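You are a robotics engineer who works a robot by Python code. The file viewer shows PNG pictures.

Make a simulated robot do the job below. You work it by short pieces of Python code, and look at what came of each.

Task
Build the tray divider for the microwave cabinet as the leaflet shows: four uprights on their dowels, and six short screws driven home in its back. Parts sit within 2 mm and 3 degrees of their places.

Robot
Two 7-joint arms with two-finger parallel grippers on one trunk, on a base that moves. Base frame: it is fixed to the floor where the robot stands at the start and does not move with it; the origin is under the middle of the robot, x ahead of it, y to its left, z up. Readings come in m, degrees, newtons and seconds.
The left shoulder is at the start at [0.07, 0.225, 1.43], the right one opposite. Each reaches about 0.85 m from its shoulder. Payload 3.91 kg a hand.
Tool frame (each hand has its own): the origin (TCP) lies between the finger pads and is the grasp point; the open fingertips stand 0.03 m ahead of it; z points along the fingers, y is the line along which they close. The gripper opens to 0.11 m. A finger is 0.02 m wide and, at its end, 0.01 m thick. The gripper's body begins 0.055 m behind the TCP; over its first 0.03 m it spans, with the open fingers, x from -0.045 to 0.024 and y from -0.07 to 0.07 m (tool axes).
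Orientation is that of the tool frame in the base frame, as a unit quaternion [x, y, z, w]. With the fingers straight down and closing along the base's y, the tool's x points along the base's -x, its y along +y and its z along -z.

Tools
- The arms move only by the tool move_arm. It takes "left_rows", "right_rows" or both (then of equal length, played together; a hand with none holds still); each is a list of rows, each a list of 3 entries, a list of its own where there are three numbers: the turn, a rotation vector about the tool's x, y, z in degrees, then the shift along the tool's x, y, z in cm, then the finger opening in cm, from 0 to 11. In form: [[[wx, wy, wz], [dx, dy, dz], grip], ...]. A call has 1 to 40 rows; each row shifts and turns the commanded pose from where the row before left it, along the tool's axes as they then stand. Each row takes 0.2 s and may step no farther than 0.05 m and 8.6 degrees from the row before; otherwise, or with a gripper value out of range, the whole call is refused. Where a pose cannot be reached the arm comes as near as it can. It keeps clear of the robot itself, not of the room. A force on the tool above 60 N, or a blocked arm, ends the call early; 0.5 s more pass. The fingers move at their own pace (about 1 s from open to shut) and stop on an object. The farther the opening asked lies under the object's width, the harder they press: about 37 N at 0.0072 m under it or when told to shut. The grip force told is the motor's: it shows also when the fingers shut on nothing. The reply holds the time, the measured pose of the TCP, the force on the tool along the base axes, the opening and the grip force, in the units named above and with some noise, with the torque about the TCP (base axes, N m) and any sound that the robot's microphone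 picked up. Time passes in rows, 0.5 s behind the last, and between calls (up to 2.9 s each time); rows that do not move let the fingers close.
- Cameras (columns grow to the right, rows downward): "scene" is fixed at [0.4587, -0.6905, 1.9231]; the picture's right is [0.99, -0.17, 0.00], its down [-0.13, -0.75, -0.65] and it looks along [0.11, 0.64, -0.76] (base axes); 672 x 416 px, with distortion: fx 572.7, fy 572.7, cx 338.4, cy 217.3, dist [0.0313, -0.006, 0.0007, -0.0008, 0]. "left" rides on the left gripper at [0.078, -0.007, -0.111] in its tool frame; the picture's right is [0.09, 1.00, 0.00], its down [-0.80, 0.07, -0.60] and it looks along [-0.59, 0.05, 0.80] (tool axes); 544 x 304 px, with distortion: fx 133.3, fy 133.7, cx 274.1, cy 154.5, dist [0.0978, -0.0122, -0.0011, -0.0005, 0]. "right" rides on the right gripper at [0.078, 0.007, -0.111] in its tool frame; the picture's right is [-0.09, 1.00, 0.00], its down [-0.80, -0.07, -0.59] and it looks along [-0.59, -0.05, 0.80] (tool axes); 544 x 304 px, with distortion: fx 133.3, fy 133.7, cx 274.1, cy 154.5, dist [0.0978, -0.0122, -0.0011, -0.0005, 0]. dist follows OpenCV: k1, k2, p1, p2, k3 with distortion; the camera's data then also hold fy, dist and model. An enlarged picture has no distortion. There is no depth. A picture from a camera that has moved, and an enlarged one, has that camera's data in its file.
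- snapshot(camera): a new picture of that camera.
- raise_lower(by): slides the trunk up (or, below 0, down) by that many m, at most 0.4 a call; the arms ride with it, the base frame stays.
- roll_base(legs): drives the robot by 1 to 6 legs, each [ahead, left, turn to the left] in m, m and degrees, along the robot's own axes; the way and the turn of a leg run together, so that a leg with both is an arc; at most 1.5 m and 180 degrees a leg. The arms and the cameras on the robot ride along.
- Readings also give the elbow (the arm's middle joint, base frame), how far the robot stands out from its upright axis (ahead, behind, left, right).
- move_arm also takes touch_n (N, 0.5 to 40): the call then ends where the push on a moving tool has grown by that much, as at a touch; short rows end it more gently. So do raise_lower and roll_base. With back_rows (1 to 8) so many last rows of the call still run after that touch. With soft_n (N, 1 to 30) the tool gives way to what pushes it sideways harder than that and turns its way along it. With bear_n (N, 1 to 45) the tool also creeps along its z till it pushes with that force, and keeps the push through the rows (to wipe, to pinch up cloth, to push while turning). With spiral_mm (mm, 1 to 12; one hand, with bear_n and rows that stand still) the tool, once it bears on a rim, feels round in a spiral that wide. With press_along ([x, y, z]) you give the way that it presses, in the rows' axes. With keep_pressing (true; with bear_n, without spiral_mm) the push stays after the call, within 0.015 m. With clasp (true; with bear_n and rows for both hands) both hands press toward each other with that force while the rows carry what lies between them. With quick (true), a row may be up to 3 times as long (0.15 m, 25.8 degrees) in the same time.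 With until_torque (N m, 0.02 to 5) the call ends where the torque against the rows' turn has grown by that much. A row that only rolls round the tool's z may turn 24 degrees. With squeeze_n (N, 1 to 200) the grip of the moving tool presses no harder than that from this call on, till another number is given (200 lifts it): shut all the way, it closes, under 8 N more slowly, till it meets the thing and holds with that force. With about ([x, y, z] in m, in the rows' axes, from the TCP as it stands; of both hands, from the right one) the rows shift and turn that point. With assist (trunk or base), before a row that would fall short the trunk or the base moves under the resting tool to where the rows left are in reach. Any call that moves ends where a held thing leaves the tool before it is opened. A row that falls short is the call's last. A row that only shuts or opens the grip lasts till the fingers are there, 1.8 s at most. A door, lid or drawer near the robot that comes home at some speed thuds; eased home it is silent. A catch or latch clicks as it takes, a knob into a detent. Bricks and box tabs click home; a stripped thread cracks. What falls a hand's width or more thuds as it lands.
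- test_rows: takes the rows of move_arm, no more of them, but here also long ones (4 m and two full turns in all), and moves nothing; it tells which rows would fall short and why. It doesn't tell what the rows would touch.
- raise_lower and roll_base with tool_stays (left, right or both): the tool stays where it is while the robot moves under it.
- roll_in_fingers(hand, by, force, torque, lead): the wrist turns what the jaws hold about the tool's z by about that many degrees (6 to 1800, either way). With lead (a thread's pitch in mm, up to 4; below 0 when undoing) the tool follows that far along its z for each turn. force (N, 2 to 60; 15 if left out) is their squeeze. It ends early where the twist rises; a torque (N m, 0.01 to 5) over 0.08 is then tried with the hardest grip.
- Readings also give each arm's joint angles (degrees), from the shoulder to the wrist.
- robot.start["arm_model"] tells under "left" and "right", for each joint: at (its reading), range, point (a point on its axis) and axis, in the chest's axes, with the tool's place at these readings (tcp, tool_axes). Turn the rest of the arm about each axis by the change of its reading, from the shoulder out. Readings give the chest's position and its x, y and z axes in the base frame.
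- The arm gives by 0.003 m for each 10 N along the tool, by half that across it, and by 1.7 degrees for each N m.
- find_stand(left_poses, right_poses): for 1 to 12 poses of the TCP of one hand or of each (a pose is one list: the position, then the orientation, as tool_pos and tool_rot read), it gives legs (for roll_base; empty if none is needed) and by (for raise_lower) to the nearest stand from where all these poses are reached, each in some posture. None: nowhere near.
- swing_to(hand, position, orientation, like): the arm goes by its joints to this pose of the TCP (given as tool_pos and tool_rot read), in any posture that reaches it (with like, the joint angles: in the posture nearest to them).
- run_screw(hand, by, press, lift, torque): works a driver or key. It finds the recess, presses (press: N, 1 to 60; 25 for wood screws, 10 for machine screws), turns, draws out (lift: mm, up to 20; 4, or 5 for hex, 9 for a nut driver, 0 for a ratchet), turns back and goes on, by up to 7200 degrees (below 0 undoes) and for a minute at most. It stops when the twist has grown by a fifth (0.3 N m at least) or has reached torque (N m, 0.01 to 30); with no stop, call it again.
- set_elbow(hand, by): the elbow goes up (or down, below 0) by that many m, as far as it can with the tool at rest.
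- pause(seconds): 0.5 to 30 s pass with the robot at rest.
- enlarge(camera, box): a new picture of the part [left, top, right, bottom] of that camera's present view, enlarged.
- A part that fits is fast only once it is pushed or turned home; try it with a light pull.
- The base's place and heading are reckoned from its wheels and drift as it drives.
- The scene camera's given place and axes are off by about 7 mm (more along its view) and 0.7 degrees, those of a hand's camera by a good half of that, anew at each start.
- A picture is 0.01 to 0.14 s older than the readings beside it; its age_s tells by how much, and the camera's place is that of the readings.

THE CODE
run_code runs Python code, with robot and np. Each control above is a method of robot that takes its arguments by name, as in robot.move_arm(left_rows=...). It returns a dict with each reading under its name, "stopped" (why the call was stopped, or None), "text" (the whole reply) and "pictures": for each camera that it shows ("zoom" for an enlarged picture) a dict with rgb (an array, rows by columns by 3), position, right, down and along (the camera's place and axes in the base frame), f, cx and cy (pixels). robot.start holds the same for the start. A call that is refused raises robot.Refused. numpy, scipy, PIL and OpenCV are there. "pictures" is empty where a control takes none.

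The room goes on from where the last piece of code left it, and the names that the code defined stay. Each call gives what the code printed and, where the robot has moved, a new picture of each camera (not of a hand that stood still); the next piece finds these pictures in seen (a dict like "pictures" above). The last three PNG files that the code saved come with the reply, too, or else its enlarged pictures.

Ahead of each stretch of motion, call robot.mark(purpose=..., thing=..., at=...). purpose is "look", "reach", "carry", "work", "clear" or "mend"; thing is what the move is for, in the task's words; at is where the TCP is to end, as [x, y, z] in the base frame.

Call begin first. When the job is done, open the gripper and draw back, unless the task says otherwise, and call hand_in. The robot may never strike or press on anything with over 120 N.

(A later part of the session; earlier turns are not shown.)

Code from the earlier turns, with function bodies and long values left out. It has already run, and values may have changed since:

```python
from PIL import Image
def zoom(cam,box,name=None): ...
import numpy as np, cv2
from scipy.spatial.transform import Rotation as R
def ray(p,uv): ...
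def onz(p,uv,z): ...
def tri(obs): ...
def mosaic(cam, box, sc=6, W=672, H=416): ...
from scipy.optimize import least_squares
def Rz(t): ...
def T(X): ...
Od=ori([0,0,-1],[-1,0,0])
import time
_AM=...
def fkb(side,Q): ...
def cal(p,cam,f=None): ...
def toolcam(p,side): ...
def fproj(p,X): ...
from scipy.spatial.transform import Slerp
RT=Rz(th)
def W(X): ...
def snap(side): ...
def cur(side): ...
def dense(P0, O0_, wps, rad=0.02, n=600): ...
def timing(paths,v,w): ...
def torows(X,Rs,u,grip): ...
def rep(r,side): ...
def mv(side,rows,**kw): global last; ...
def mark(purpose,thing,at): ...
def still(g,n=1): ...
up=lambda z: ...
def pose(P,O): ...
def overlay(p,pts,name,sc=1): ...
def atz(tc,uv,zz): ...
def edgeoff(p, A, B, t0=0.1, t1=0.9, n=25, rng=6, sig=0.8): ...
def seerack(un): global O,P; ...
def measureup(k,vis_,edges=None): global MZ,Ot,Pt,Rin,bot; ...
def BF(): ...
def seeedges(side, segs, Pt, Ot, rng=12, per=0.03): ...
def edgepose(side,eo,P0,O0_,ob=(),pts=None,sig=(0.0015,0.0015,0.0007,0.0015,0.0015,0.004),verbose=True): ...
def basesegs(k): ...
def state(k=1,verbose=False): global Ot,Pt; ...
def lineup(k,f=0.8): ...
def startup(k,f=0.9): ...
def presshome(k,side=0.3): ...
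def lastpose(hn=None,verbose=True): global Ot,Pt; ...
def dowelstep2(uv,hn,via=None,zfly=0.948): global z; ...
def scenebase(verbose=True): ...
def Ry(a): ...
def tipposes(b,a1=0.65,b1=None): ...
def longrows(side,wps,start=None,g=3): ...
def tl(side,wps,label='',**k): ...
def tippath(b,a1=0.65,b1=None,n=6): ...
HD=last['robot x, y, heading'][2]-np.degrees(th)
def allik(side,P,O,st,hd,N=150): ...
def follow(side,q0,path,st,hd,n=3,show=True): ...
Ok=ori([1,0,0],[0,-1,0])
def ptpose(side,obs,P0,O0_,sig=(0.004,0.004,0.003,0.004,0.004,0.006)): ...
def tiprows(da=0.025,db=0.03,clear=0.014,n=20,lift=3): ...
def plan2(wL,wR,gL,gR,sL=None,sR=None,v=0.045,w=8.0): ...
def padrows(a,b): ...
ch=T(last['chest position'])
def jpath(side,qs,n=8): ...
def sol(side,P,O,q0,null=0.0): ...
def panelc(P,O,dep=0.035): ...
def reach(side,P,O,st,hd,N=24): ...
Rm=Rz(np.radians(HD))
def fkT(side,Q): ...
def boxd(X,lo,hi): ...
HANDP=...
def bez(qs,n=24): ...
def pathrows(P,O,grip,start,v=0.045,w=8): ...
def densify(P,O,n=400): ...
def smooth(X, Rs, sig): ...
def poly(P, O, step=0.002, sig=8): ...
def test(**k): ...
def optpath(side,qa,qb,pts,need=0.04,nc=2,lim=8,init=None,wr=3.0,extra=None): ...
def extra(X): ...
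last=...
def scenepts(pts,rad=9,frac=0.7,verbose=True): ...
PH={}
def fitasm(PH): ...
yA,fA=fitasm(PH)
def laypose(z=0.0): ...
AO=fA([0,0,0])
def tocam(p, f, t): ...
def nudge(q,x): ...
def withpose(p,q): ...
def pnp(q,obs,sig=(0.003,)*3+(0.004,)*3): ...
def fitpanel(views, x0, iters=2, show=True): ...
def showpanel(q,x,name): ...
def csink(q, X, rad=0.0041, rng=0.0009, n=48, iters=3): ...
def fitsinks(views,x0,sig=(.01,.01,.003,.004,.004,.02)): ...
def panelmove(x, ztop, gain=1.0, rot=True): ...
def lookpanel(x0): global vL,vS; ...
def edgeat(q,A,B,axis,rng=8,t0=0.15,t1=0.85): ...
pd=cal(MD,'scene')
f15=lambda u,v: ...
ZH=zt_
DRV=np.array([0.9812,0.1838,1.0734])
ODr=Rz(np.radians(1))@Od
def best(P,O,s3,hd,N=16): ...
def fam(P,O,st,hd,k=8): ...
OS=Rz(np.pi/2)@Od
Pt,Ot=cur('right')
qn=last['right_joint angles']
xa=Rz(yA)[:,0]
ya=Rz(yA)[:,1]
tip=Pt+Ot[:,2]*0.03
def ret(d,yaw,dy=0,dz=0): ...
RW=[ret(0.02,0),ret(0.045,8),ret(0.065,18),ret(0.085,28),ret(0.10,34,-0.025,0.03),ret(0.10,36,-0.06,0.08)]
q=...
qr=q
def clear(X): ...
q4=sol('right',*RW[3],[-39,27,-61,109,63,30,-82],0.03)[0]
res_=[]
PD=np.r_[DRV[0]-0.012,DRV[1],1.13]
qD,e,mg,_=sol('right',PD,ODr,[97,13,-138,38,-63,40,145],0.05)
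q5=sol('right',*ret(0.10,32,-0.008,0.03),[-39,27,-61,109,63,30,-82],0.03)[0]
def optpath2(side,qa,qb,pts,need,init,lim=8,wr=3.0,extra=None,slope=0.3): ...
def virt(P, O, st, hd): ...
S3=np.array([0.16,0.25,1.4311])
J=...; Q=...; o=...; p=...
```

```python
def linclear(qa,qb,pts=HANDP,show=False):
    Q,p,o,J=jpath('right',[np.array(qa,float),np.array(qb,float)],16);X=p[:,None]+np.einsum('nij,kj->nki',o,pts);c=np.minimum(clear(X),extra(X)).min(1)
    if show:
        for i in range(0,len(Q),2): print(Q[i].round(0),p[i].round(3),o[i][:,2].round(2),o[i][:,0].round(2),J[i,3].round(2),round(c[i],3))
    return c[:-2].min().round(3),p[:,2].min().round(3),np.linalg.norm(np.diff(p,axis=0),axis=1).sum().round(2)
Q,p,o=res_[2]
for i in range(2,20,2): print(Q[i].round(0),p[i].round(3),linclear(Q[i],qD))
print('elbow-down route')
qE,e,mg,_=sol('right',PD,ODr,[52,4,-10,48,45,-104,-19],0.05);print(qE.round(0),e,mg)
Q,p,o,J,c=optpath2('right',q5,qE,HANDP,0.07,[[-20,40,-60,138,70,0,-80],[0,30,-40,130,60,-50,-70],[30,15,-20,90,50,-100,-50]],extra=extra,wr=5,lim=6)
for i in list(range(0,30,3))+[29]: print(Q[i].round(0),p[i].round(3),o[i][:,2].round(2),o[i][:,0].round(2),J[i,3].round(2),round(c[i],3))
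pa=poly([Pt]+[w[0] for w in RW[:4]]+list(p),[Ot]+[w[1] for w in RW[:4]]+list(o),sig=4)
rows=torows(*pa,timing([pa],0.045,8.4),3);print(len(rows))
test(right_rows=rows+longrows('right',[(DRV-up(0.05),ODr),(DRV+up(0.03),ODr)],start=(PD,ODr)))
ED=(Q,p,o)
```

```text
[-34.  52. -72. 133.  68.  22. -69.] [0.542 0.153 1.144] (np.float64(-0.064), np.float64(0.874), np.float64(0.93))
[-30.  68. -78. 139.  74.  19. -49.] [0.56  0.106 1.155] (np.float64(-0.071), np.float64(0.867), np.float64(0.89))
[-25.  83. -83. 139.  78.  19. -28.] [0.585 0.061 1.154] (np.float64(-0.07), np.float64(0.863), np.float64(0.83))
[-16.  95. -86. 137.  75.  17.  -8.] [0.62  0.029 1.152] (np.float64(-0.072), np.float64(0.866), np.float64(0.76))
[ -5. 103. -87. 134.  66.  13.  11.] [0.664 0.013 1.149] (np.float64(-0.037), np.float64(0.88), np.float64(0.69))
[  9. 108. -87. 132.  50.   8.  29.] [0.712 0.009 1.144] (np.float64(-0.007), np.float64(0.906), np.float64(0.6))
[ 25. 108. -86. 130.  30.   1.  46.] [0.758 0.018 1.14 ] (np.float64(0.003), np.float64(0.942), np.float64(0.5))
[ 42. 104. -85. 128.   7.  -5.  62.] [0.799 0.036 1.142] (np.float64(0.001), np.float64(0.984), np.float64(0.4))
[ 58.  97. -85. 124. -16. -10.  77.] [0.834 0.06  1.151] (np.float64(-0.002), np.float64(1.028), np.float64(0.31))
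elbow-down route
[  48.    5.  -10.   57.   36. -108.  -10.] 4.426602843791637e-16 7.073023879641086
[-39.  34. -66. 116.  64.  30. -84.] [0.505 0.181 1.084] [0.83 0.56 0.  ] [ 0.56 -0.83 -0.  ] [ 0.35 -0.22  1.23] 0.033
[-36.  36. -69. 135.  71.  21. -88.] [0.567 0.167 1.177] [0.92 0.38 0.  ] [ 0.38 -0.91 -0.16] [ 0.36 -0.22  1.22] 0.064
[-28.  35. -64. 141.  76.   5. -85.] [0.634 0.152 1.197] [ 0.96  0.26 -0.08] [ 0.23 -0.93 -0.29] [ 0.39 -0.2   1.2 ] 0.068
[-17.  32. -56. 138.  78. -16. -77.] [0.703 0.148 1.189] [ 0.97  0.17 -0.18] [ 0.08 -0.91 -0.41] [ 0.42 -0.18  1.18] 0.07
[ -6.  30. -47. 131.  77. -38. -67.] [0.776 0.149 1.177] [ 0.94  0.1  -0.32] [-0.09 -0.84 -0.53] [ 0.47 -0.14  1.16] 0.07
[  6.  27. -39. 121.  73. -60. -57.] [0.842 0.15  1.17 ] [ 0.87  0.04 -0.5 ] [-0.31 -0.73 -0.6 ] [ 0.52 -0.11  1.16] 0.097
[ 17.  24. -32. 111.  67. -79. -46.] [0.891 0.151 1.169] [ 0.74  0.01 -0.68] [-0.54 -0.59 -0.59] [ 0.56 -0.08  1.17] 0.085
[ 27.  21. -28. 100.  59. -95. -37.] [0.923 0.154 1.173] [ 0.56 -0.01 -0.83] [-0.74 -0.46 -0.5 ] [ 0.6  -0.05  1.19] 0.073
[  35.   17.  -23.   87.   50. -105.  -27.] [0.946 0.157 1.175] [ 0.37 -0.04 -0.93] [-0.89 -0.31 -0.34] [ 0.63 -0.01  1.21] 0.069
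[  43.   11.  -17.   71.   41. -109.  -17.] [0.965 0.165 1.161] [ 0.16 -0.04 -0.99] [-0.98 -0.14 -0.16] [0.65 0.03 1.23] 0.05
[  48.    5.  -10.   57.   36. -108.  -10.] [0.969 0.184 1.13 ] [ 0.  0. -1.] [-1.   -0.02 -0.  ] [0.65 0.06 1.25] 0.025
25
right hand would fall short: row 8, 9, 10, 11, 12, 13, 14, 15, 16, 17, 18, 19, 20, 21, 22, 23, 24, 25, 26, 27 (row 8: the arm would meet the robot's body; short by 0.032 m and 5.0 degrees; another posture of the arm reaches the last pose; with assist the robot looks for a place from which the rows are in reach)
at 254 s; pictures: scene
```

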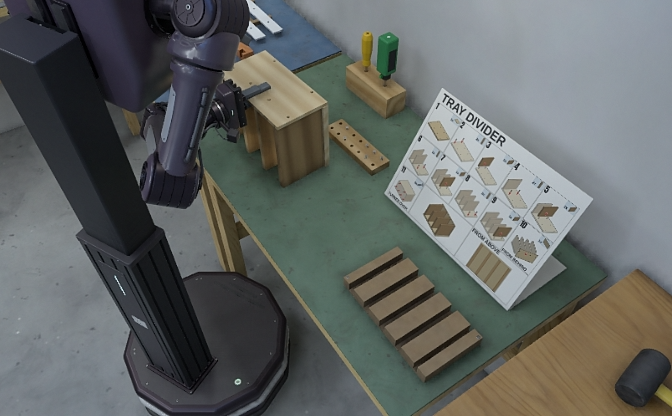

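```python
def nullv(side,Q):
    p,o,pts,axs=fkb(side,Q);J=np.concatenate([np.cross(axs,p[:,None]-pts),0.3*axs],2).transpose(0,2,1)
    n=np.stack([(-1)**i*np.linalg.det(np.delete(J,i,2)) for i in range(7)],1);s=np.linalg.norm(n,axis=1,keepdims=True);return n/(s+1e-9),s[:,0]
def optpath3(side,qa,qb,pts,need,init,lim=16,wr=2.0,extra=None,slope=0.3,wn=0.3,N=30):
    rg=_AM[side]['rg'];qa=np.array(qa,float);qb=np.array(qb,float);nc=len(init)
    def info(x):
        Q=bez([qa]+list(x.reshape(nc,7))+[qb],N);p,o,J=fkT(side,Q);X=p[:,None]+np.einsum('nij,kj->nki',o,pts);c=clear(X)
        if extra is not None: c=np.minimum(c,extra(X))
        return Q,p,o,J,c
    def res(x):
        Q,p,o,J,c=info(x);t=np.linspace(0,1,len(Q))[:,None];nd=np.minimum(need,np.minimum(c[0].min()+t*slope,c[-1].min()+(1-t)*slope))
        mar=np.minimum(Q-rg[:,0],rg[:,1]-Q);n,s=nullv(side,(Q[1:]+Q[:-1])/2);dq=np.diff(Q,axis=0)
        return np.r_[dq.ravel()/30,(n*(n*dq).sum(1,keepdims=True)).ravel()*wn,np.diff(p,axis=0).ravel()*12,np.diff(o,axis=0).ravel()*wr,np.maximum(nd-c,0).ravel()*60,np.maximum(lim-mar,0).ravel()*0.08,np.maximum(0.12-clear(J[:,4]),0)*50]
    so=least_squares(res,np.array(init,float).ravel(),max_nfev=60);Q,p,o,J,c=info(so.x);return Q,p,o,J,c.min(1),so.cost
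VCH=[(DRV-up(0.03),ODr),(PD,ODr),virt(np.array([0.82,0.1,1.1]),OS,S3,HD),virt(np.array([0.76,0.1,1.27]),OS,S3,HD),virt(PH['h4']+up(0.2),OS,S3,HD),virt(PH['h1']+up(0.2),OS,S3,HD)]
T0=time.time();cands=[]
for init in ([[-30,60,-70,125,60,30,-60],[20,70,-90,125,30,30,0],[100,70,-110,120,-40,30,60],[130,40,-130,80,-60,30,110]],
             [[-10,40,-60,125,50,0,-70],[40,40,-60,110,0,0,-20],[80,50,-100,100,-40,0,60],[110,30,-130,70,-60,20,110]]):
    Q,p,o,J,c,cost=optpath3('right',q5,qD,HANDP,0.06,init,extra=extra)
    print('cost',round(cost,1),time.time()-T0)
    for i in list(range(0,30,3))+[29]: print(Q[i].round(0),p[i].round(3),o[i][:,2].round(2),o[i][:,0].round(2),J[i,3].round(2),round(c[i],3))
    pa=poly([Pt]+[w[0] for w in RW[:4]]+list(p),[Ot]+[w[1] for w in RW[:4]]+list(o),sig=4)
    rows=torows(*pa,timing([pa],0.048,8.5),3);print(len(rows));cands.append((Q,p,o,rows))
    if len(rows)<=34: test(right_rows=rows+longrows('right',VCH,start=(PD,ODr)))
```

```text
cost 10.2 8.451524019241333
[-39.  34. -66. 116.  64.  30. -84.] [0.505 0.181 1.084] [0.83 0.56 0.  ] [ 0.56 -0.83 -0.  ] [ 0.35 -0.22  1.23] 0.033
[-39.  56. -59. 130.  58.  32. -43.] [0.551 0.151 1.15 ] [0.68 0.72 0.14] [ 0.66 -0.51 -0.55] [ 0.43 -0.28  1.28] 0.059
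[-42.  63. -53. 122.  62.  43.  -2.] [0.567 0.101 1.14 ] [0.58 0.78 0.25] [ 0.56 -0.15 -0.81] [ 0.45 -0.29  1.31] 0.06
[-41.  67. -46. 110.  62.  57.  32.] [0.581 0.063 1.12 ] [0.36 0.88 0.32] [ 0.39  0.18 -0.9 ] [ 0.47 -0.29  1.32] 0.059
[-32.  70. -41. 102.  51.  68.  57.] [0.622 0.054 1.108] [0.08 0.95 0.3 ] [ 0.06  0.3  -0.95] [ 0.5  -0.29  1.33] 0.059
[-14.  73. -41.  96.  29.  72.  76.] [0.696 0.073 1.121] [-0.11  0.97  0.23] [-0.3   0.19 -0.93] [ 0.53 -0.28  1.33] 0.064
[ 13.  70. -47.  90.  -0.  69.  89.] [0.78  0.118 1.152] [-0.19  0.97  0.13] [-0.6  -0.02 -0.8 ] [ 0.57 -0.25  1.32] 0.073
[ 43.  60. -60.  80. -29.  59. 100.] [0.846 0.197 1.175] [-0.24  0.97 -0.07] [-0.81 -0.24 -0.53] [ 0.64 -0.2   1.32] 0.074
[ 72.  43. -79.  64. -53.  44. 110.] [0.887 0.281 1.172] [-0.29  0.83 -0.48] [-0.88 -0.42 -0.21] [ 0.71 -0.1   1.36] 0.073
[  91.   24. -100.   44.  -70.   27.  122.] [0.945 0.269 1.157] [-0.1   0.39 -0.91] [-0.96 -0.28 -0.02] [0.73 0.01 1.43] 0.044
[  92.   17. -111.   34.  -80.   18.  131.] [0.969 0.184 1.13 ] [-0.  0. -1.] [-1.   -0.02  0.  ] [0.72 0.04 1.43] 0.025
40
cost 41.1 11.058932304382324
[-39.  34. -66. 116.  64.  30. -84.] [0.505 0.181 1.084] [0.83 0.56 0.  ] [ 0.56 -0.83 -0.  ] [ 0.35 -0.22  1.23] 0.033
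[-31.  79. -54. 139.  56.  22. -52.] [0.615 0.146 1.199] [0.54 0.84 0.1 ] [ 0.84 -0.52 -0.17] [ 0.52 -0.29  1.36] 0.064
[ -7.  66. -52. 129.  33.  12. -26.] [0.678 0.232 1.193] [0.42 0.9  0.11] [ 0.82 -0.33 -0.47] [ 0.53 -0.26  1.29] 0.057
[ 23.  38. -60. 103.   3.  12.  -8.] [0.7   0.406 1.161] [0.11 0.99 0.07] [ 0.73 -0.03 -0.68] [ 0.59 -0.13  1.21] 0.003
[ 50.  17. -74.  75. -27.  23.   4.] [0.655 0.526 1.134] [-0.39  0.9  -0.19] [ 0.63  0.11 -0.77] [0.66 0.02 1.25] 0.058
[ 73.  11. -88.  55. -50.  38.  14.] [0.723 0.483 1.12 ] [-0.53  0.66 -0.53] [ 0.58 -0.18 -0.79] [0.7  0.07 1.34] 0.059
[ 87.  18. -99.  48. -65.  47.  27.] [0.837 0.373 1.167] [-0.44  0.55 -0.71] [ 0.4 -0.6 -0.7] [0.72 0.04 1.42] 0.107
[  95.   28. -104.   54.  -71.   43.   48.] [0.894 0.274 1.196] [-0.3   0.48 -0.83] [ 0.05 -0.86 -0.51] [ 0.73 -0.02  1.45] 0.082
[  97.   33. -104.   63.  -71.   27.   76.] [0.911 0.237 1.185] [-0.12  0.34 -0.93] [-0.34 -0.9  -0.28] [ 0.72 -0.05  1.46] 0.062
[  95.   27. -105.   58.  -73.   13.  109.] [0.938 0.235 1.154] [ 0.05  0.16 -0.99] [-0.79 -0.6  -0.14] [ 0.73 -0.01  1.45] 0.047
[  92.   17. -111.   34.  -80.   18.  131.] [0.969 0.184 1.13 ] [-0.  0. -1.] [-1.   -0.02  0.  ] [0.72 0.04 1.43] 0.025
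43
at 254 s; pictures: none, as the robot has not moved
```

```python
rs=np.random.RandomState(0);rg=_AM['right']['rg']
def contin(q0,P0,O0_,Ps,Os,n=8):
    # least-motion continuation from one posture to many poses at once
    N=len(Ps);Q=np.tile(q0,(N,1)).astype(float);rv=R.from_matrix(O0_.T@Os).as_rotvec();mid=rg.mean(1);hw=(rg[:,1]-rg[:,0])/2
    for t in list(np.arange(1,3*n+1)/(3*n))+[1]*4:
        P=(P0+(Ps-P0)*t-ch)@Rm;O=Rm.T@(O0_@R.from_rotvec(rv*t).as_matrix());p,o,pts,axs=fkb('right',Q)
        e=np.c_[P-p,0.3*R.from_matrix(O@o.transpose(0,2,1)).as_rotvec()];J=np.concatenate([np.cross(axs,p[:,None]-pts),0.3*axs],2).transpose(0,2,1)
        Ji=J.transpose(0,2,1)@np.linalg.inv(J@J.transpose(0,2,1)+1e-4*np.eye(6))
        push=np.radians(np.maximum(0,rg[:,0]+20-Q)-np.maximum(0,Q-rg[:,1]+20))*0.3
        Q=np.clip(Q+np.degrees(np.einsum('nij,nj->ni',Ji,e)+np.einsum('nij,nj->ni',np.eye(7)-Ji@J,push)),rg[:,0]+1,rg[:,1]-1)
    p,o,pts,_=fkb('right',Q);return Q,np.linalg.norm(P-p,axis=1)+0.3*R.from_matrix(O@o.transpose(0,2,1)).magnitude()
P5,O5=ret(0.10,32,-0.008,0.03)
N=300;Ps=np.c_[rs.uniform(.55,.85,N),rs.uniform(-.15,.2,N),rs.uniform(1.15,1.35,N)]
Os=np.array([Rz(np.radians(rs.uniform(0,60)))@Ry(rs.uniform(-30,30))@R.from_rotvec([np.radians(rs.uniform(0,90)),0,0]).as_matrix()@Ok for i in range(N)])
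QS,e=contin(q5,P5,O5,Ps,Os);ok=(e<1e-3)&(QS[:,3]<134);QS,Ps,Os=QS[ok],Ps[ok],Os[ok];print(ok.sum())
M=40;Pe_=np.c_[rs.uniform(.72,.93,M),rs.uniform(0.0,.2,M),rs.uniform(1.15,1.3,M)];Oe_=np.array([Rz(np.radians(rs.uniform(0,60)))@Ry(rs.uniform(-25,0))@Od for i in range(M)])
QE,e=contin(qD,PD,ODr,Pe_,Oe_);ok=e<1e-3;QE,Pe_,Oe_=QE[ok],Pe_[ok],Oe_[ok];print(ok.sum())
out=[];t=np.linspace(0,1,12)[None,:,None]
for j in range(len(QE)):
    Q=QS[:,None]*(1-t)+QE[j]*t;p,o,J=fkT('right',Q.reshape(-1,7));X=p[:,None]+np.einsum('nij,kj->nki',o,HANDP);c=np.minimum(clear(X),extra(X)).reshape(len(QS),-1).min(1)
    p=p.reshape(len(QS),-1,3);L=np.linalg.norm(np.diff(p,axis=1),axis=2).sum(1)+np.linalg.norm(Ps-P5,axis=1)+np.linalg.norm(Pe_[j]-PD)
    dip=np.minimum(p[:,0,2],p[:,-1,2])-p[:,:,2].min(1)
    for i in np.where(c>0.04)[0]: out.append((L[i],c[i],dip[i],i,j))
out.sort();print(len(out))
for L,c,dip,i,j in out[:8]: print(round(L,2),round(c,3),round(dip,3),Ps[i].round(2),Os[i][:,2].round(2),QS[i].round(0),'->',Pe_[j].round(2),QE[j].round(0))
```

```text
94
33
943
0.7 0.068 0.035 [0.75 0.1  1.17] [ 0.64  0.74 -0.21] [-34. 100. -34. 133.  53.  -4.  48.] -> [0.78 0.07 1.19] [ 121.   76. -121.  125.  -71.   -2.  117.]
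0.71 0.054 0.05 [0.71 0.06 1.17] [ 0.5   0.85 -0.17] [-36. 109. -46. 130.  65.  13.  48.] -> [0.78 0.07 1.19] [ 121.   76. -121.  125.  -71.   -2.  117.]
0.73 0.05 0.045 [0.75 0.1  1.17] [ 0.64  0.74 -0.21] [-34. 100. -34. 133.  53.  -4.  48.] -> [0.76 0.05 1.17] [ 120.   79. -123.  128.  -73.   -5.  122.]
0.73 0.058 0.046 [0.75 0.1  1.17] [ 0.64  0.74 -0.21] [-34. 100. -34. 133.  53.  -4.  48.] -> [0.9  0.1  1.25] [ 121.   64. -118.  102.  -66.    4.  114.]
0.74 0.07 0.053 [0.75 0.1  1.17] [ 0.64  0.74 -0.21] [-34. 100. -34. 133.  53.  -4.  48.] -> [0.88 0.04 1.23] [ 126.   71. -124.  102.  -70.   12.   88.]
0.74 0.062 0.016 [0.75 0.1  1.17] [ 0.64  0.74 -0.21] [-34. 100. -34. 133.  53.  -4.  48.] -> [0.82 0.1  1.26] [ 128.   68. -119.  118.  -71.    4.  122.]
0.75 0.06 0.086 [0.75 0.1  1.17] [ 0.64  0.74 -0.21] [-34. 100. -34. 133.  53.  -4.  48.] -> [0.9  0.04 1.19] [ 118.   65. -123.  100.  -68.    1.  124.]
0.76 0.048 0.075 [0.75 0.1  1.17] [ 0.64  0.74 -0.21] [-34. 100. -34. 133.  53.  -4.  48.] -> [0.84 0.04 1.19] [ 122.   66. -125.  113.  -74.   -3.  157.]
at 254 s; pictures: none, as the robot has not moved
```

```python
i=out[0][3];PM,OM=Ps[i].copy(),Os[i].copy();print(PM,OM.round(2))
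Pt,Ot=cur('right');tip=Pt+Ot[:,2]*0.03
RW=[ret(0.02,0),ret(0.045,7),ret(0.068,17),ret(0.098,30)]
sl=lambda t:Slerp([0,1],R.from_matrix([RW[-1][1],OM]))(t).as_matrix()
RW2=RW+[(np.array([0.507,0.165,1.10]),sl(0.15)),(np.array([0.53,0.135,1.165]),sl(0.35)),(np.array([0.61,0.105,1.19]),sl(0.62)),(PM+up(0.01),OM)]
pa=poly([Pt]+[w[0] for w in RW2],[Ot]+[w[1] for w in RW2],sig=4)
FING=np.array([[s*0.01,y,zz] for s in(-1,1) for y in(-.035,-.0175,.0175,.035) for zz in (0.03,0)])
X=pa[0][:,None]+np.einsum('nij,kj->nki',pa[1].as_matrix(),np.r_[FING,HANDP[3:]]);Xa=(X-AO)@Rz(yA)
for k in range(0,len(X),10): print(pa[0][k].round(3),'fingers x max',Xa[k,:16,0].max().round(3),'y',Xa[k,:16,1].min().round(3),Xa[k,:16,1].max().round(3),'z',X[k,:16,2].min().round(3),X[k,:16,2].max().round(3),'clear',clear(X[k,:16]).min().round(3),clear(X[k,16:]).min().round(3),'left',extra(X[k]).min().round(3))
rows=torows(*pa,timing([pa],0.028,8),3.5);print(len(rows));test(right_rows=rows)
```

```text
[0.74563098 0.09730115 1.17347606] [[ 0.   -0.77  0.64]
 [-0.27  0.61  0.74]
 [-0.96 -0.18 -0.21]]
[0.599 0.209 1.054] fingers x max 0.067 y -0.009 0.011 z 1.019 1.089 clear -0.038 0.017 left 0.029
[0.579 0.207 1.054] fingers x max 0.047 y -0.009 0.011 z 1.019 1.089 clear -0.038 0.037 left 0.041
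[0.559 0.204 1.054] fingers x max 0.028 y -0.012 0.011 z 1.019 1.089 clear -0.028 0.055 left 0.059
[0.542 0.2   1.054] fingers x max 0.011 y -0.015 0.011 z 1.019 1.089 clear -0.011 0.068 left 0.078
[0.525 0.195 1.054] fingers x max -0.005 y -0.019 0.011 z 1.019 1.089 clear 0.005 0.08 left 0.077
[0.511 0.191 1.056] fingers x max -0.021 y -0.022 0.01 z 1.021 1.091 clear 0.021 0.089 left 0.066
[0.506 0.183 1.068] fingers x max -0.024 y -0.032 0.004 z 1.032 1.104 clear 0.026 0.095 left 0.049
[0.507 0.173 1.086] fingers x max -0.022 y -0.043 -0.004 z 1.049 1.122 clear 0.029 0.099 left 0.033
[0.509 0.164 1.103] fingers x max -0.019 y -0.054 -0.011 z 1.065 1.14 clear 0.031 0.101 left 0.029
[0.514 0.155 1.121] fingers x max -0.012 y -0.064 -0.018 z 1.082 1.157 clear 0.037 0.099 left 0.033
[0.521 0.147 1.138] fingers x max -0.004 y -0.074 -0.024 z 1.099 1.174 clear 0.048 0.097 left 0.038
[0.527 0.139 1.155] fingers x max 0.003 y -0.084 -0.031 z 1.116 1.191 clear 0.062 0.099 left 0.042
[0.539 0.132 1.167] fingers x max 0.016 y -0.093 -0.037 z 1.128 1.202 clear 0.072 0.097 left 0.047
[0.556 0.125 1.173] fingers x max 0.035 y -0.102 -0.043 z 1.135 1.207 clear 0.078 0.09 left 0.049
[0.575 0.118 1.179] fingers x max 0.054 y -0.11 -0.049 z 1.141 1.212 clear 0.084 0.085 left 0.053
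[0.593 0.111 1.185] fingers x max 0.073 y -0.119 -0.055 z 1.148 1.216 clear 0.091 0.083 left 0.062
[0.611 0.106 1.189] fingers x max 0.092 y -0.126 -0.06 z 1.154 1.219 clear 0.097 0.084 left 0.076
[0.631 0.104 1.189] fingers x max 0.112 y -0.129 -0.061 z 1.155 1.217 clear 0.098 0.083 left 0.093
[0.651 0.103 1.188] fingers x max 0.132 y -0.132 -0.062 z 1.156 1.215 clear 0.099 0.085 left 0.111
[0.671 0.102 1.187] fingers x max 0.152 y -0.134 -0.063 z 1.156 1.212 clear 0.099 0.089 left 0.131
[0.691 0.1   1.186] fingers x max 0.172 y -0.136 -0.064 z 1.158 1.208 clear 0.101 0.092 left 0.142
[0.711 0.099 1.185] fingers x max 0.192 y -0.138 -0.066 z 1.159 1.205 clear 0.102 0.096 left 0.147
[0.732 0.098 1.184] fingers x max 0.212 y -0.139 -0.067 z 1.16 1.202 clear 0.104 0.1 left 0.151
19
right hand would fall short: row 9, 10, 13, 14, 15, 16, 17, 18, 19 (row 9: the arm would meet the robot's body; short by 0.011 m and 2.0 degrees; another posture of the arm reaches the last pose; with assist the robot looks for a place from which the rows are in reach)
at 254 s; pictures: scene
```

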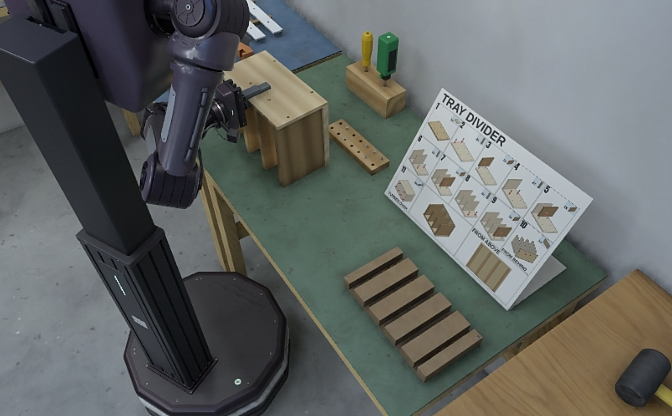

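```python
Q1,p1,o1=res_[2]
def tryroute(PMx,OMx,k=9):
    RW2=RW+[(p1[i],o1[i]) for i in range(1,k+1)]+[(PMx,OMx)]
    pa=poly([Pt]+[w[0] for w in RW2],[Ot]+[w[1] for w in RW2],sig=4)
    X=pa[0][:,None]+np.einsum('nij,kj->nki',pa[1].as_matrix(),np.r_[FING,HANDP[3:]])
    rows=torows(*pa,timing([pa],0.028,8),3.5);print(len(rows),'clear',clear(X[55:]).min().round(3),clear(X[90:]).min().round(3),'left',extra(X[20:]).min().round(3));test(right_rows=rows)
    q=np.array(qn,float)
    for a in range(0,len(X)-10,10): q=contin(q,pa[0][a],pa[1][a].as_matrix(),pa[0][min(a+10,len(X)-1)][None],pa[1][min(a+10,len(X)-1)].as_matrix()[None],n=1)[0][0]
    print('emulated',q.round(0));return pa,rows,q
for PMx,OMx,k in [(PM,OM,9),(np.array([0.76,0.05,1.165]),OM,9),(p1[14],o1[14],13)]:
    pa,rows,qs=tryroute(PMx,OMx,k)
    rk=[]
    for j in range(len(QE)):
        Q,p,o,J=jpath('right',[qs,QE[j]],12);X=p[:,None]+np.einsum('nij,kj->nki',o,HANDP);c=np.minimum(clear(X),extra(X)).min()
        rk.append((round(np.linalg.norm(np.diff(p,axis=0),axis=1).sum()+np.linalg.norm(Pe_[j]-PD),2),round(c,3),round(min(p[0,2],p[-1,2])-p[:,2].min(),3),j))
    print([x for x in sorted(rk) if x[1]>0.04][:4])
```

```text
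21 clear 0.015 0.03 left 0.04
every row is in reach
emulated [-23.  99. -47. 134.  53.  -2.  43.]
[(np.float64(0.45), np.float64(0.063), np.float64(0.036), 25), (np.float64(0.48), np.float64(0.044), np.float64(0.048), 32), (np.float64(0.48), np.float64(0.051), np.float64(0.047), 6), (np.float64(0.49), np.float64(0.055), np.float64(0.017), 22)]
21 clear 0.015 0.03 left 0.04
every row is in reach
emulated [-22. 104. -51. 128.  57.   3.  52.]
[(np.float64(0.46), np.float64(0.066), np.float64(0.038), 25), (np.float64(0.48), np.float64(0.045), np.float64(0.049), 32), (np.float64(0.48), np.float64(0.055), np.float64(0.087), 26), (np.float64(0.48), np.float64(0.059), np.float64(0.056), 19)]
21 clear 0.015 0.03 left 0.04
right hand would fall short: row 5 (row 5: the arm would meet the robot's body; short by 0.016 m and 8.0 degrees; another posture of the arm reaches the last pose; with assist the robot looks for a place from which the rows are in reach)
emulated [-23. 115. -51. 129.  50.  -3.  52.]
[(np.float64(0.45), np.float64(0.054), np.float64(0.031), 25), (np.float64(0.48), np.float64(0.052), np.float64(0.075), 26), (np.float64(0.49), np.float64(0.066), np.float64(0.042), 6), (np.float64(0.49), np.float64(0.068), np.float64(0.046), 19)]
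at 254 s; pictures: scene
```

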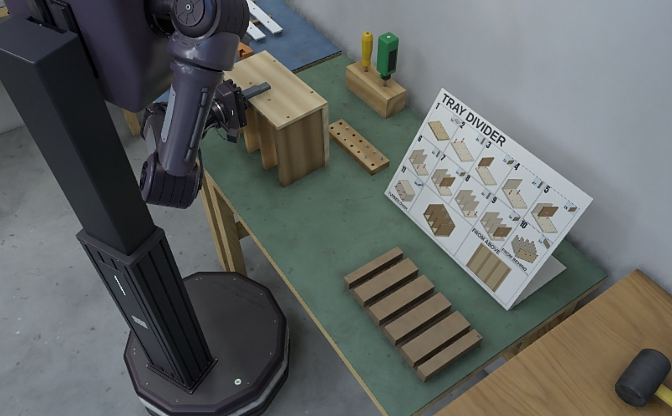

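```python
RW=[ret(0.02,4),ret(0.045,13),ret(0.068,23),ret(0.098,33)]
pa=poly([Pt]+[w[0] for w in RW],[Ot]+[w[1] for w in RW],sig=4)
X=pa[0][:,None]+np.einsum('nij,kj->nki',pa[1].as_matrix(),np.r_[FING,[[s*0.01,0,zz] for s in(-1,1) for zz in(-.015,-.03,-.045)]]);Xa=(X-AO)@Rz(yA);ins=Xa[...,0]>-0.002
print('finger y range inside',Xa[...,1][ins].min().round(3),Xa[...,1][ins].max().round(3))
rows=still(3.5,1)+torows(*pa,timing([pa],0.02,6),3.5)
t=robot.test_rows(right_rows=rows)['text'];print(len(rows),t)
if t.startswith('every'):
    mark('clear','back panel',RW[-1][0]);r=mv('right',rows)
    xS=lookpanel([0,0,0.0098,0,0,0])
```

```text
finger y range inside -0.015 0.011
9 every row is in reach
right stopped None | pos [0.5077 0.1886 1.0527] F [-0.3 -0.1  0.6] M [0.02 0.   0.  ] w 0.0346 0.1 q [-43.7, 29.6, -56.5, 111.1, 54.7, 33.2, -83.2] trunk 0.015
    ["right joints allow a turn about the tool's z of: [270.0, -90.0]"]
h2 [-0.02  0.69] 4.14 38 | h3 [0.03 0.92] 4.14 38 | h4 [0.06 1.03] 4.15 37 | h5 [-0.36  0.28] 4.1 39 | h6 [-0.21  0.75] 4.15 38 | 
h3 [0.53 0.35] 4.15 36 | h4 [0.72 0.71] 4.16 37 | h5 [-0.03  0.33] 4.17 41 | h6 [0.34 0.84] 4.14 38 | 
shift mm [0.17 0.49 9.92] rot deg [0.04 0.08 0.1 ] res [ 0.4 -0.1  0.9  0.2  1.4  0.3  0.2 -0.8  1.1 -0.2 -0.6  1.1  0.5  1.3 -1.4 -0.3 -0.   0.3]
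hole offsets mm {'h1': [-0.04, 0.56, 9.95], 'h2': [0.1, 0.56, 9.89], 'h3': [0.24, 0.56, 9.83], 'h4': [0.38, 0.56, 9.78], 'h5': [0.03, 0.73, 9.78], 'h6': [0.31, 0.73, 9.66]}
at 257 s; pictures: scene, right, m.png, l.png
```

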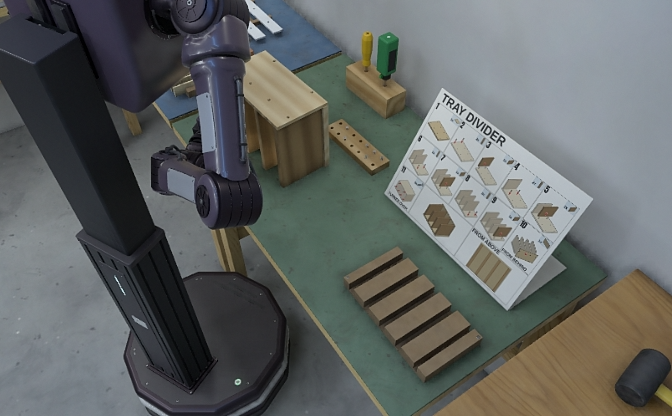

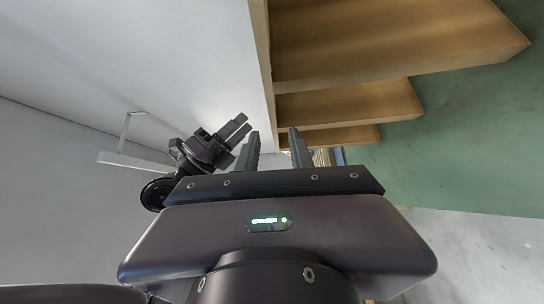

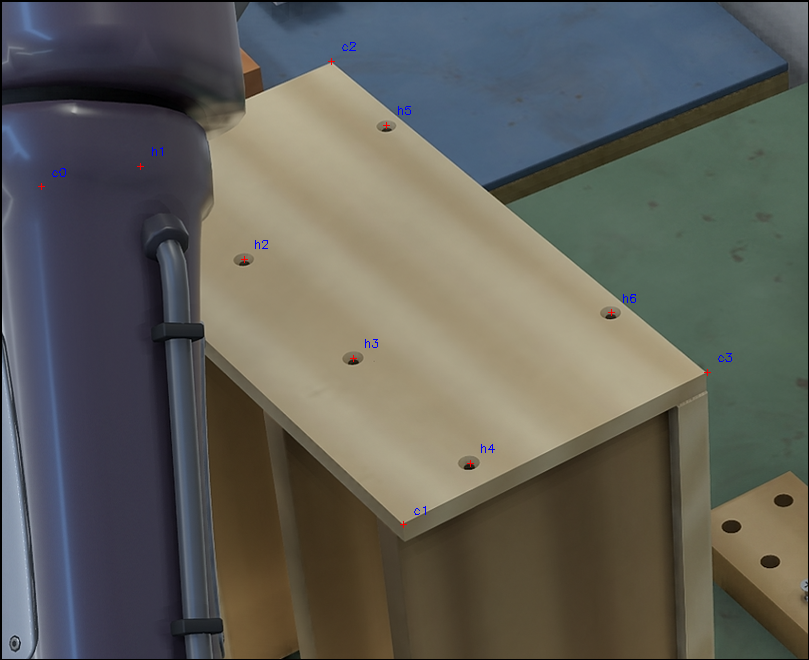

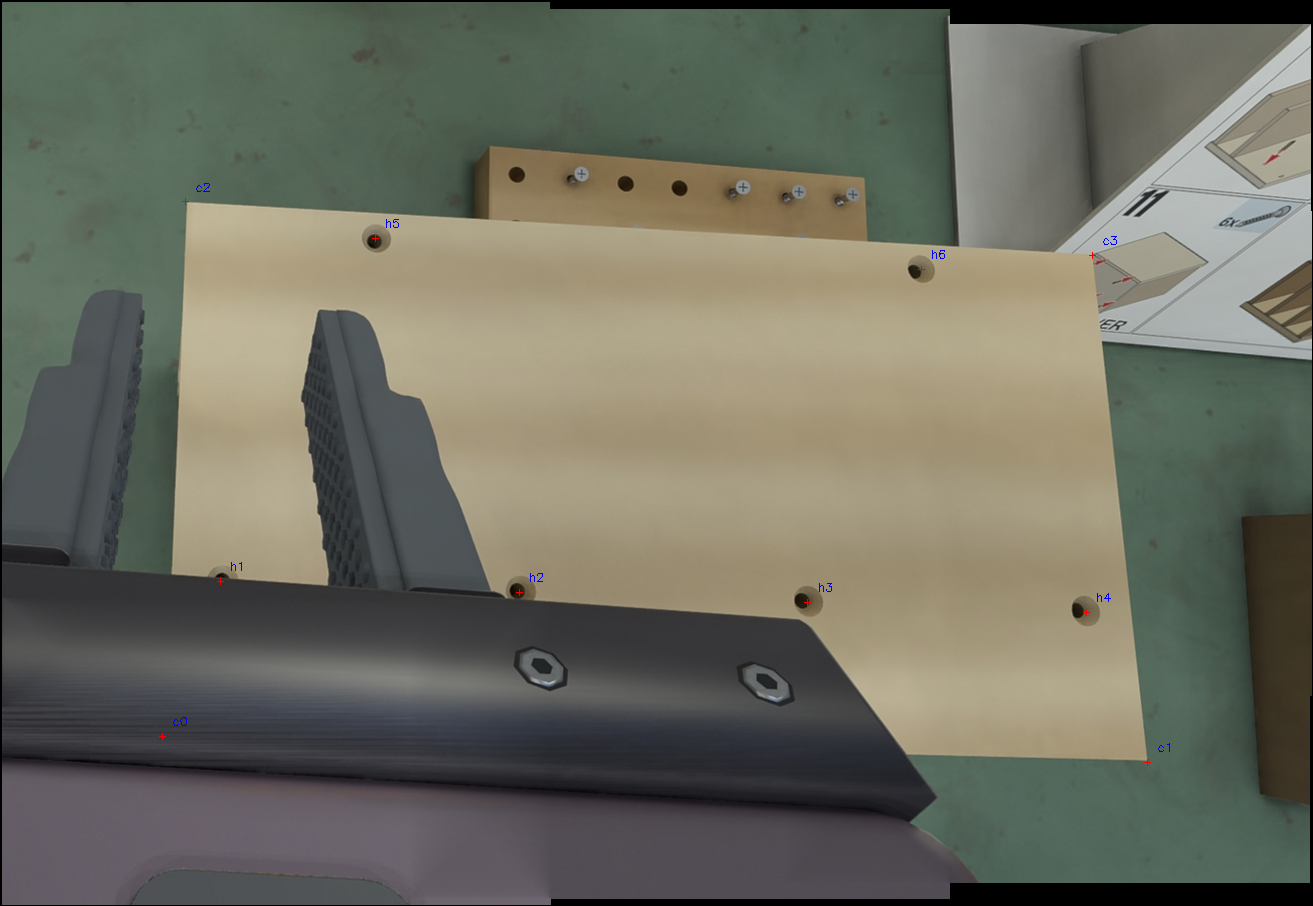

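```python
Pt,Ot=cur('right');qn=r['right_joint angles']
PM2=np.array([0.76,0.05,1.17])
RW2=[(p1[i]+np.array([-0.008*max(0,1-i/6),0,0.005*min(1,i/6)]),o1[i]) for i in range(0,10)]+[(PM2,OM)]
pa=poly([Pt]+[w[0] for w in RW2],[Ot]+[w[1] for w in RW2],sig=4)
X=pa[0][:,None]+np.einsum('nij,kj->nki',pa[1].as_matrix(),np.r_[FING,HANDP[3:]])
print(clear(X).min(1)[::10].round(3),extra(X).min().round(3))
rows=torows(*pa,timing([pa],0.03,8),lambda u,P:3.5 if u<0.6 else 6.0)
t=robot.test_rows(right_rows=rows)['text'];print(len(rows),t)
if t.startswith('every') and clear(X).min()>0.02:
    mark('reach','electric driver',PM2);r=mv('right',rows)
```

```text
[0.025 0.031 0.031 0.027 0.033 0.044 0.054 0.06  0.063 0.063 0.064 0.064 0.063 0.064 0.066 0.068 0.07  0.073 0.078 0.084 0.091] 0.027
16 every row is in reach
right stopped None | pos [0.7581 0.0527 1.1712] F [ 0.5  0.2 -0.3] M [-0.   -0.03 -0.01] w 0.0598 0.0 q [-29.2, 107.4, -45.7, 128.9, 61.7, 2.1, 55.4] trunk 0.015
    ["right joints allow a turn about the tool's z of: [110.0, -230.0]"]
at 261 s; pictures: scene, right
```

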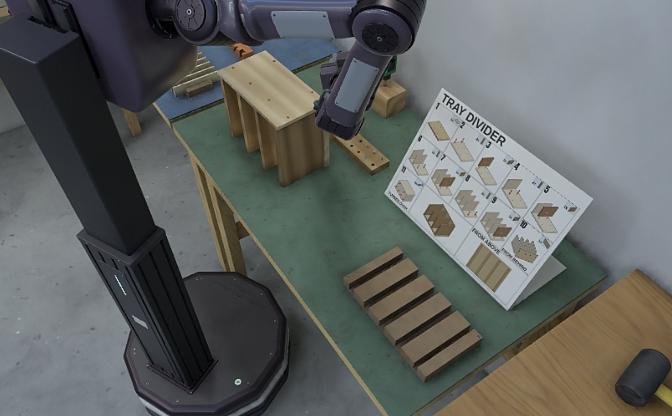

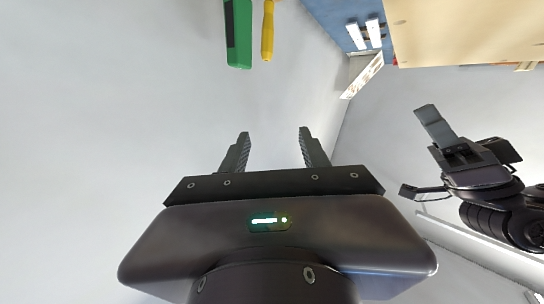

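```python
p=snap('right');pr=cal(p,'right');o_=T(pr['position'])
Image.fromarray(cv2.resize(p['rgb'][:200,280:420],None,fx=4,fy=4,interpolation=cv2.INTER_CUBIC)).save('a.png')
for uv in [(349,101),(340,128),(331,158)]:
    d=T(ray(pr,uv));print((o_+d*(1.87-o_[1])/d[1]).round(3))
qs=np.array(r['right_joint angles'])
def swingcost(qe,show=False):
    Q,p,o,J=jpath('right',[qs,np.array(qe)],16);X=p[:,None]+np.einsum('nij,kj->nki',o,HANDP);c=np.minimum(clear(X),extra(X))
    mar=np.minimum(qe-rg[:,0],rg[:,1]-qe);dip=min(p[0,2],p[-1,2])-p[:,2]
    if show:
        for i in range(0,17,2): print(Q[i].round(0),p[i].round(3),o[i][:,2].round(2),o[i][:,0].round(2),J[i,3].round(2),J[i,4].round(2),round(c[i].min(),3))
    return np.r_[np.diff(p,axis=0).ravel()*8,(p[-1]-PD)*4,R.from_matrix(ODr.T@o[-1]).as_rotvec()*1.0,np.maximum(0.07-c,0).ravel()*40,np.maximum(dip-0.03,0)*40,np.maximum(18-mar,0)*0.1,(np.array(qe)-qD)/200]
so=least_squares(swingcost,QE[25],x_scale=10);qe=so.x;swingcost(qe,True)
Pe,Oe=[x[0] for x in fkT('right',qe)[:2]]
print(contin(qe,Pe,Oe,np.array([PD]),np.array([ODr])))
```

```text
[1.104 1.87  1.139]
[1.105 1.87  1.457]
[1.099 1.87  1.888]
[-29. 107. -46. 129.  62.   2.  55.] [0.755 0.049 1.174] [ 0.64  0.74 -0.2 ] [ 0.01 -0.27 -0.96] [ 0.59 -0.26  1.49] [ 0.58 -0.15  1.23] 0.097
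[-14. 104. -52. 127.  47.   2.  67.] [0.774 0.056 1.161] [ 0.61  0.75 -0.27] [-0.16 -0.22 -0.96] [ 0.57 -0.27  1.48] [ 0.61 -0.14  1.23] 0.096
[  2. 100. -58. 125.  32.   2.  79.] [0.791 0.069 1.15 ] [ 0.57  0.75 -0.34] [-0.33 -0.16 -0.93] [ 0.56 -0.28  1.46] [ 0.64 -0.13  1.24] 0.1
[ 18.  96. -64. 122.  18.   3.  90.] [0.806 0.087 1.143] [ 0.51  0.76 -0.4 ] [-0.51 -0.12 -0.85] [ 0.55 -0.29  1.44] [ 0.67 -0.11  1.25] 0.096
[ 33.  92. -70. 120.   3.   3. 102.] [0.818 0.106 1.143] [ 0.44  0.76 -0.48] [-0.66 -0.09 -0.75] [ 0.56 -0.29  1.43] [ 0.7  -0.09  1.27] 0.089
[ 49.  88. -77. 118. -12.   3. 113.] [0.829 0.125 1.15 ] [ 0.37  0.75 -0.55] [-0.78 -0.08 -0.62] [ 0.57 -0.28  1.41] [ 0.73 -0.07  1.3 ] 0.101
[ 65.  84. -83. 116. -26.   3. 125.] [0.839 0.136 1.164] [ 0.3   0.7  -0.64] [-0.87 -0.07 -0.49] [ 0.59 -0.27  1.41] [ 0.76 -0.05  1.34] 0.116
[ 80.  80. -89. 114. -41.   3. 136.] [0.85  0.137 1.188] [ 0.26  0.62 -0.74] [-0.93 -0.04 -0.37] [ 0.61 -0.25  1.42] [ 0.78 -0.03  1.38] 0.123
[ 96.  77. -95. 112. -56.   3. 148.] [0.861 0.123 1.222] [ 0.26  0.5  -0.82] [-0.96  0.03 -0.28] [ 0.62 -0.24  1.44] [ 0.79 -0.01  1.44] 0.147
(array([[  95.58612009,   17.09991961, -122.73022976,   39.41271522,  -73.60816818,   27.10929926,  137.56692162]]), array([0.00004239]))
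at 261 s; pictures: a.png
```

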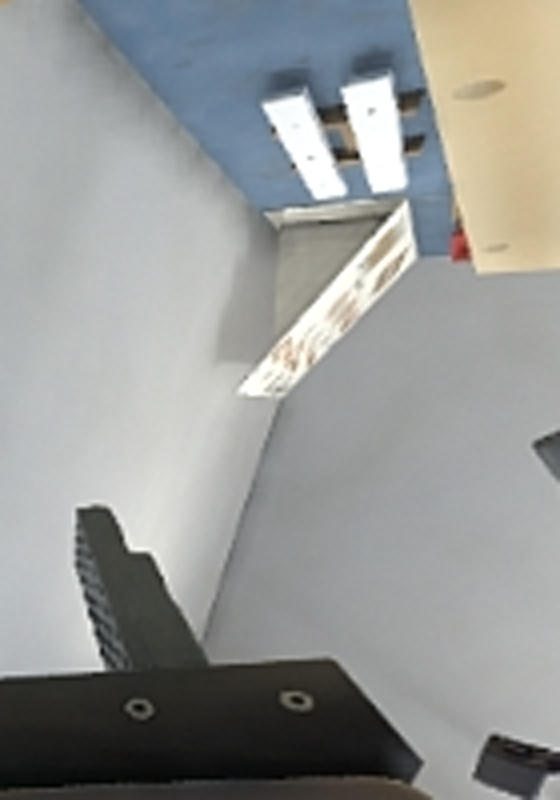

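```python
mark('reach','electric driver',Pe)
pp,qq=pose(Pe,Oe)
try:
    r=robot.swing_to(hand='right',position=pp,orientation=qq,like=qe.round(1).tolist());last=r;rep(r,'right')
except Exception as e: print('refused',e)
Pt,Ot=cur('right')
pa=dense(Pt,Ot,[(np.array([0.95,0.175,1.175]),None,0.05),(PD,ODr)]);rows=torows(*pa,timing([pa],0.03,7),6.0);print(len(rows))
test(right_rows=rows+longrows('right',[(DRV-up(0.05),ODr),(DRV+up(0.03),ODr)]+VCH[2:],start=(PD,ODr)))
test(right_rows=rows+longrows('right',VCH[2:],start=(PD,ODr)))
```

```text
right stopped None | pos [0.8599 0.1224 1.2215] F [-0.1 -0.5 -0.1] M [-0.02 -0.01 -0.01] w 0.0598 0.0 q [90.4, 78.1, -88.3, 113.0, -57.2, 3.1, 147.4] trunk 0.015
8
right hand would fall short: row 13 (row 13: joint 3, 5 at its end (1 is at the shoulder); short by 0.04 m and 0.0 degrees; another posture of the arm reaches the last pose; with assist the robot looks for a place from which the rows are in reach)
right hand would fall short: row 11 (row 11: joint 3, 5 at its end (1 is at the shoulder); short by 0.044 m and 0.0 degrees; another posture of the arm reaches the last pose; with assist the robot looks for a place from which the rows are in reach)
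at 266 s; pictures: scene, right
```

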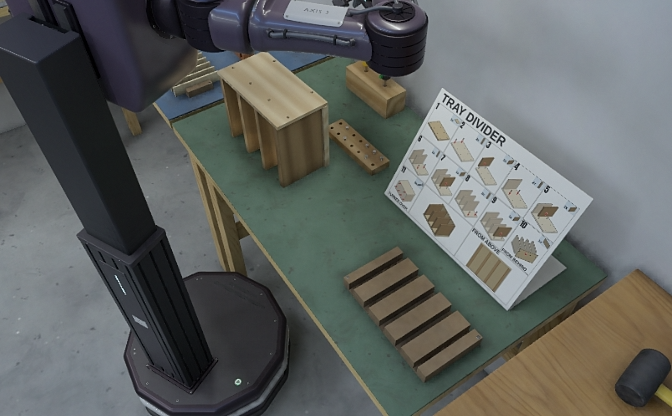

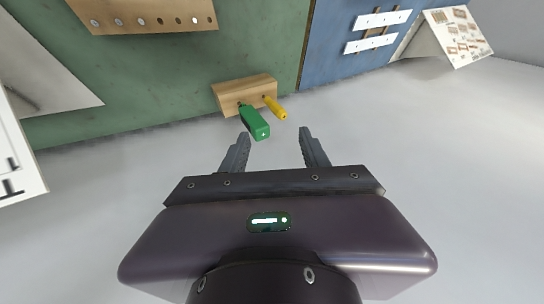

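```python
z=zoom('right',[215,90,306,141]);zc=cal(z,'right')
def whiteblob(p,uv,r=25):
    u,v=int(uv[0]),int(uv[1]);w=p['rgb'][max(v-r,0):v+r,max(u-r,0):u+r].astype(float);m=(w[...,0]>150)&(w[...,0]>0.8*w[...,1])
    n,lab,st,cen=cv2.connectedComponentsWithStats(m.astype(np.uint8));k=1+np.argmin([np.hypot(*(cen[i]-r))+(1000 if st[i,4]<15 else 0) for i in range(1,n)]);return cen[k]+[max(u-r,0),max(v-r,0)]
uv=whiteblob(z,fproj(zc,W(DRV)[None])[0],22);print(uv,T(onz(zc,uv,DRV[2])),tri([(zc,uv),(pd,f15(482,152))])[0]@RT)
PD=np.r_[DRV[:2],1.122]
pa=dense(Pt,Ot,[(np.array([0.965,0.178,1.165]),None,0.05),(PD,ODr)]);rows=torows(*pa,timing([pa],0.025,6),6.0)+still(6,1)
t=robot.test_rows(right_rows=rows+longrows('right',[(DRV-up(0.05),ODr),(DRV+up(0.03),ODr)],start=(PD,ODr)))['text'];print(len(rows),t)
if t.startswith('every'):
    mark('reach','electric driver',PD);r=mv('right',rows)
    Pt,Ot=cur('right');print(Pt,np.degrees(R.from_matrix(Ot@ODr.T).as_rotvec()).round(2))
    mR=mosaic('right',[215,60,325,175],W=544,H=304);tcR=toolcam(mR,'right')
    overlay(tcR,{'c':(DRV-Pt)@Ot,'hole':(np.r_[DRV[:2],ZH]-Pt)@Ot,**{f'{i}{j}':(DRV+ODr@np.array([i,j,0.1])*0.02-Pt)@Ot for i in(-1,1) for j in(-1,1)}},'a.png')
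```

```text
[285.47826087 263.54658385] [0.98540103 0.18478563 1.0734    ] [0.98301883 0.18406396 1.07386388]
10 every row is in reach
right stopped None | pos [0.9827 0.183  1.1238] F [-0.4 -0.4 -0.3] M [ 0.   -0.01  0.  ] w 0.0598 0.1 q [92.8, 16.5, -116.8, 33.5, -77.1, 23.0, 132.0] trunk 0.015
    ["right joints allow a turn about the tool's z of: [50.0, -320.0]"]
[0.98168348 0.18311712 1.12412543] [-0.16 -0.01 -0.25]
at 269 s; pictures: scene, right, a.png
```

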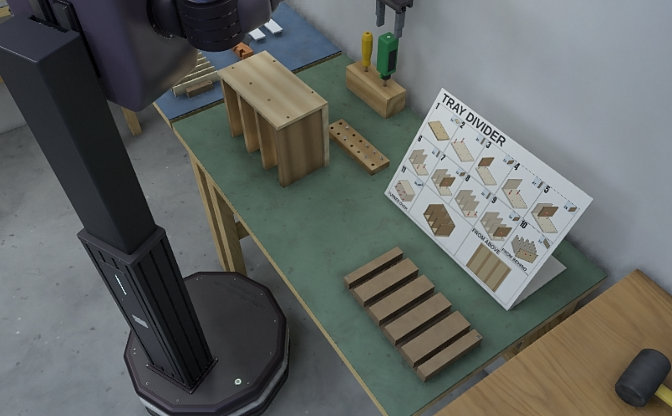

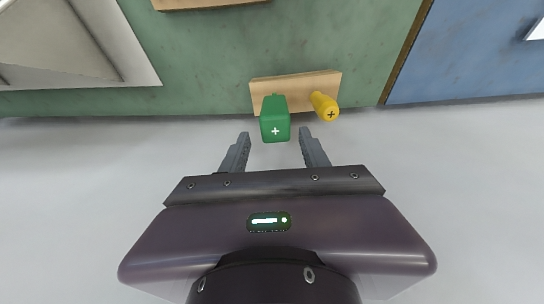

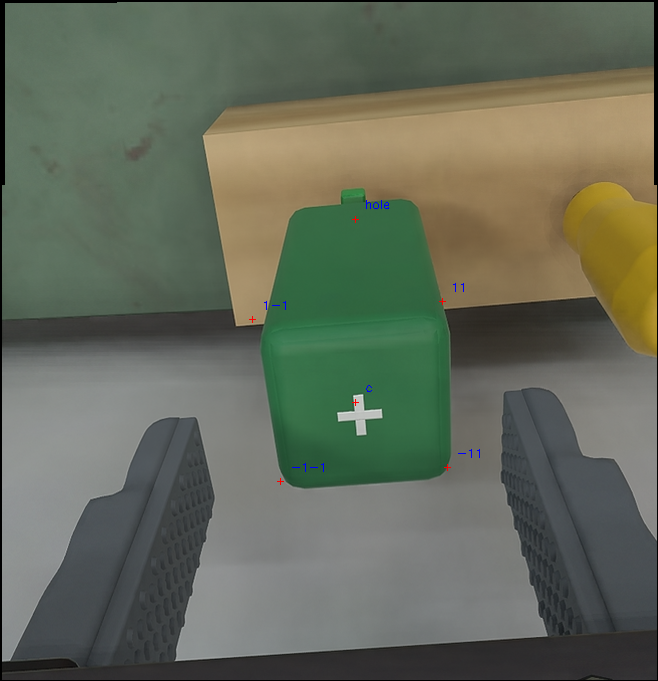

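```python
uv2=whiteblob(mR,(360,414),35);c2=cal(mR,'right')
X,e=tri([(zc,uv),(c2,uv2)]);print('two hand views',T(X).round(4),np.round(e,4))
X,e=tri([(c2,uv2),(pd,f15(482,152))]);print('hand+scene',T(X).round(4),np.round(e,4))
for zz in (0.049,0.051,0.053): print(zz,atz(tcR,uv2,zz).round(4))
ms=mosaic('scene',[345,0,430,110]);cs=cal(ms,'scene')
pp={f'f{i}{j}':W(Pt+Ot@np.array([i*0.01,j*0.03,0.03])) for i in(-1,1) for j in(-1,1)}
pp.update({'top':W(DRV),'hole':W(np.r_[DRV[:2],ZH])})
overlay(cs,pp,'b.png',1.5)
# yaw of the top's edges in the tool frame
for A,B in (((0.0195,-.012),(0.0195,.012)),((-0.0215,-.012),(-0.0215,.012)),((-.014,-.019),(.01,-.019)),((-.014,.02),(.01,.02))):
    o,nr=edgeoff(tcR,np.r_[A,0.053],np.r_[B,0.053],0,1,n=8,rng=14);E=np.array([atz(tcR,k[1],0.053) for k in o]);print((E[:,:2]*1000).round(1).tolist())
```

```text
two hand views [0.9841 0.1844 1.0745] [0.0002 0.0002]
hand+scene [0.9839 0.1848 1.0724] [0.001 0.001]
0.049 [-0.0019  0.0015  0.049 ]
0.051 [-0.0029  0.0015  0.051 ]
0.053 [-0.0039  0.0014  0.053 ]
[[17.2, -12.1], [17.1, -8.7], [17.1, -5.2], [17.1, -1.8], [17.0, 1.7], [17.0, 5.2], [17.0, 8.6], [17.1, 12.1]]
[[-22.2, -12.0], [-22.2, -8.6], [-22.3, -5.2], [-22.3, -1.7], [-22.3, 1.7], [-22.3, 5.1], [-22.4, 8.6], [-22.4, 12.0]]
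[[-14.0, -18.9], [-10.6, -18.9], [-7.1, -18.9], [-3.7, -18.8], [-0.3, -18.8], [3.2, -18.8], [6.6, -18.7], [10.0, -18.7]]
[[-14.1, 21.9], [-10.7, 22.0], [-7.3, 21.9], [-3.8, 22.0], [-0.4, 22.0], [3.0, 21.9], [6.4, 22.3], [9.9, 22.3]]
at 269 s; pictures: b.png
```

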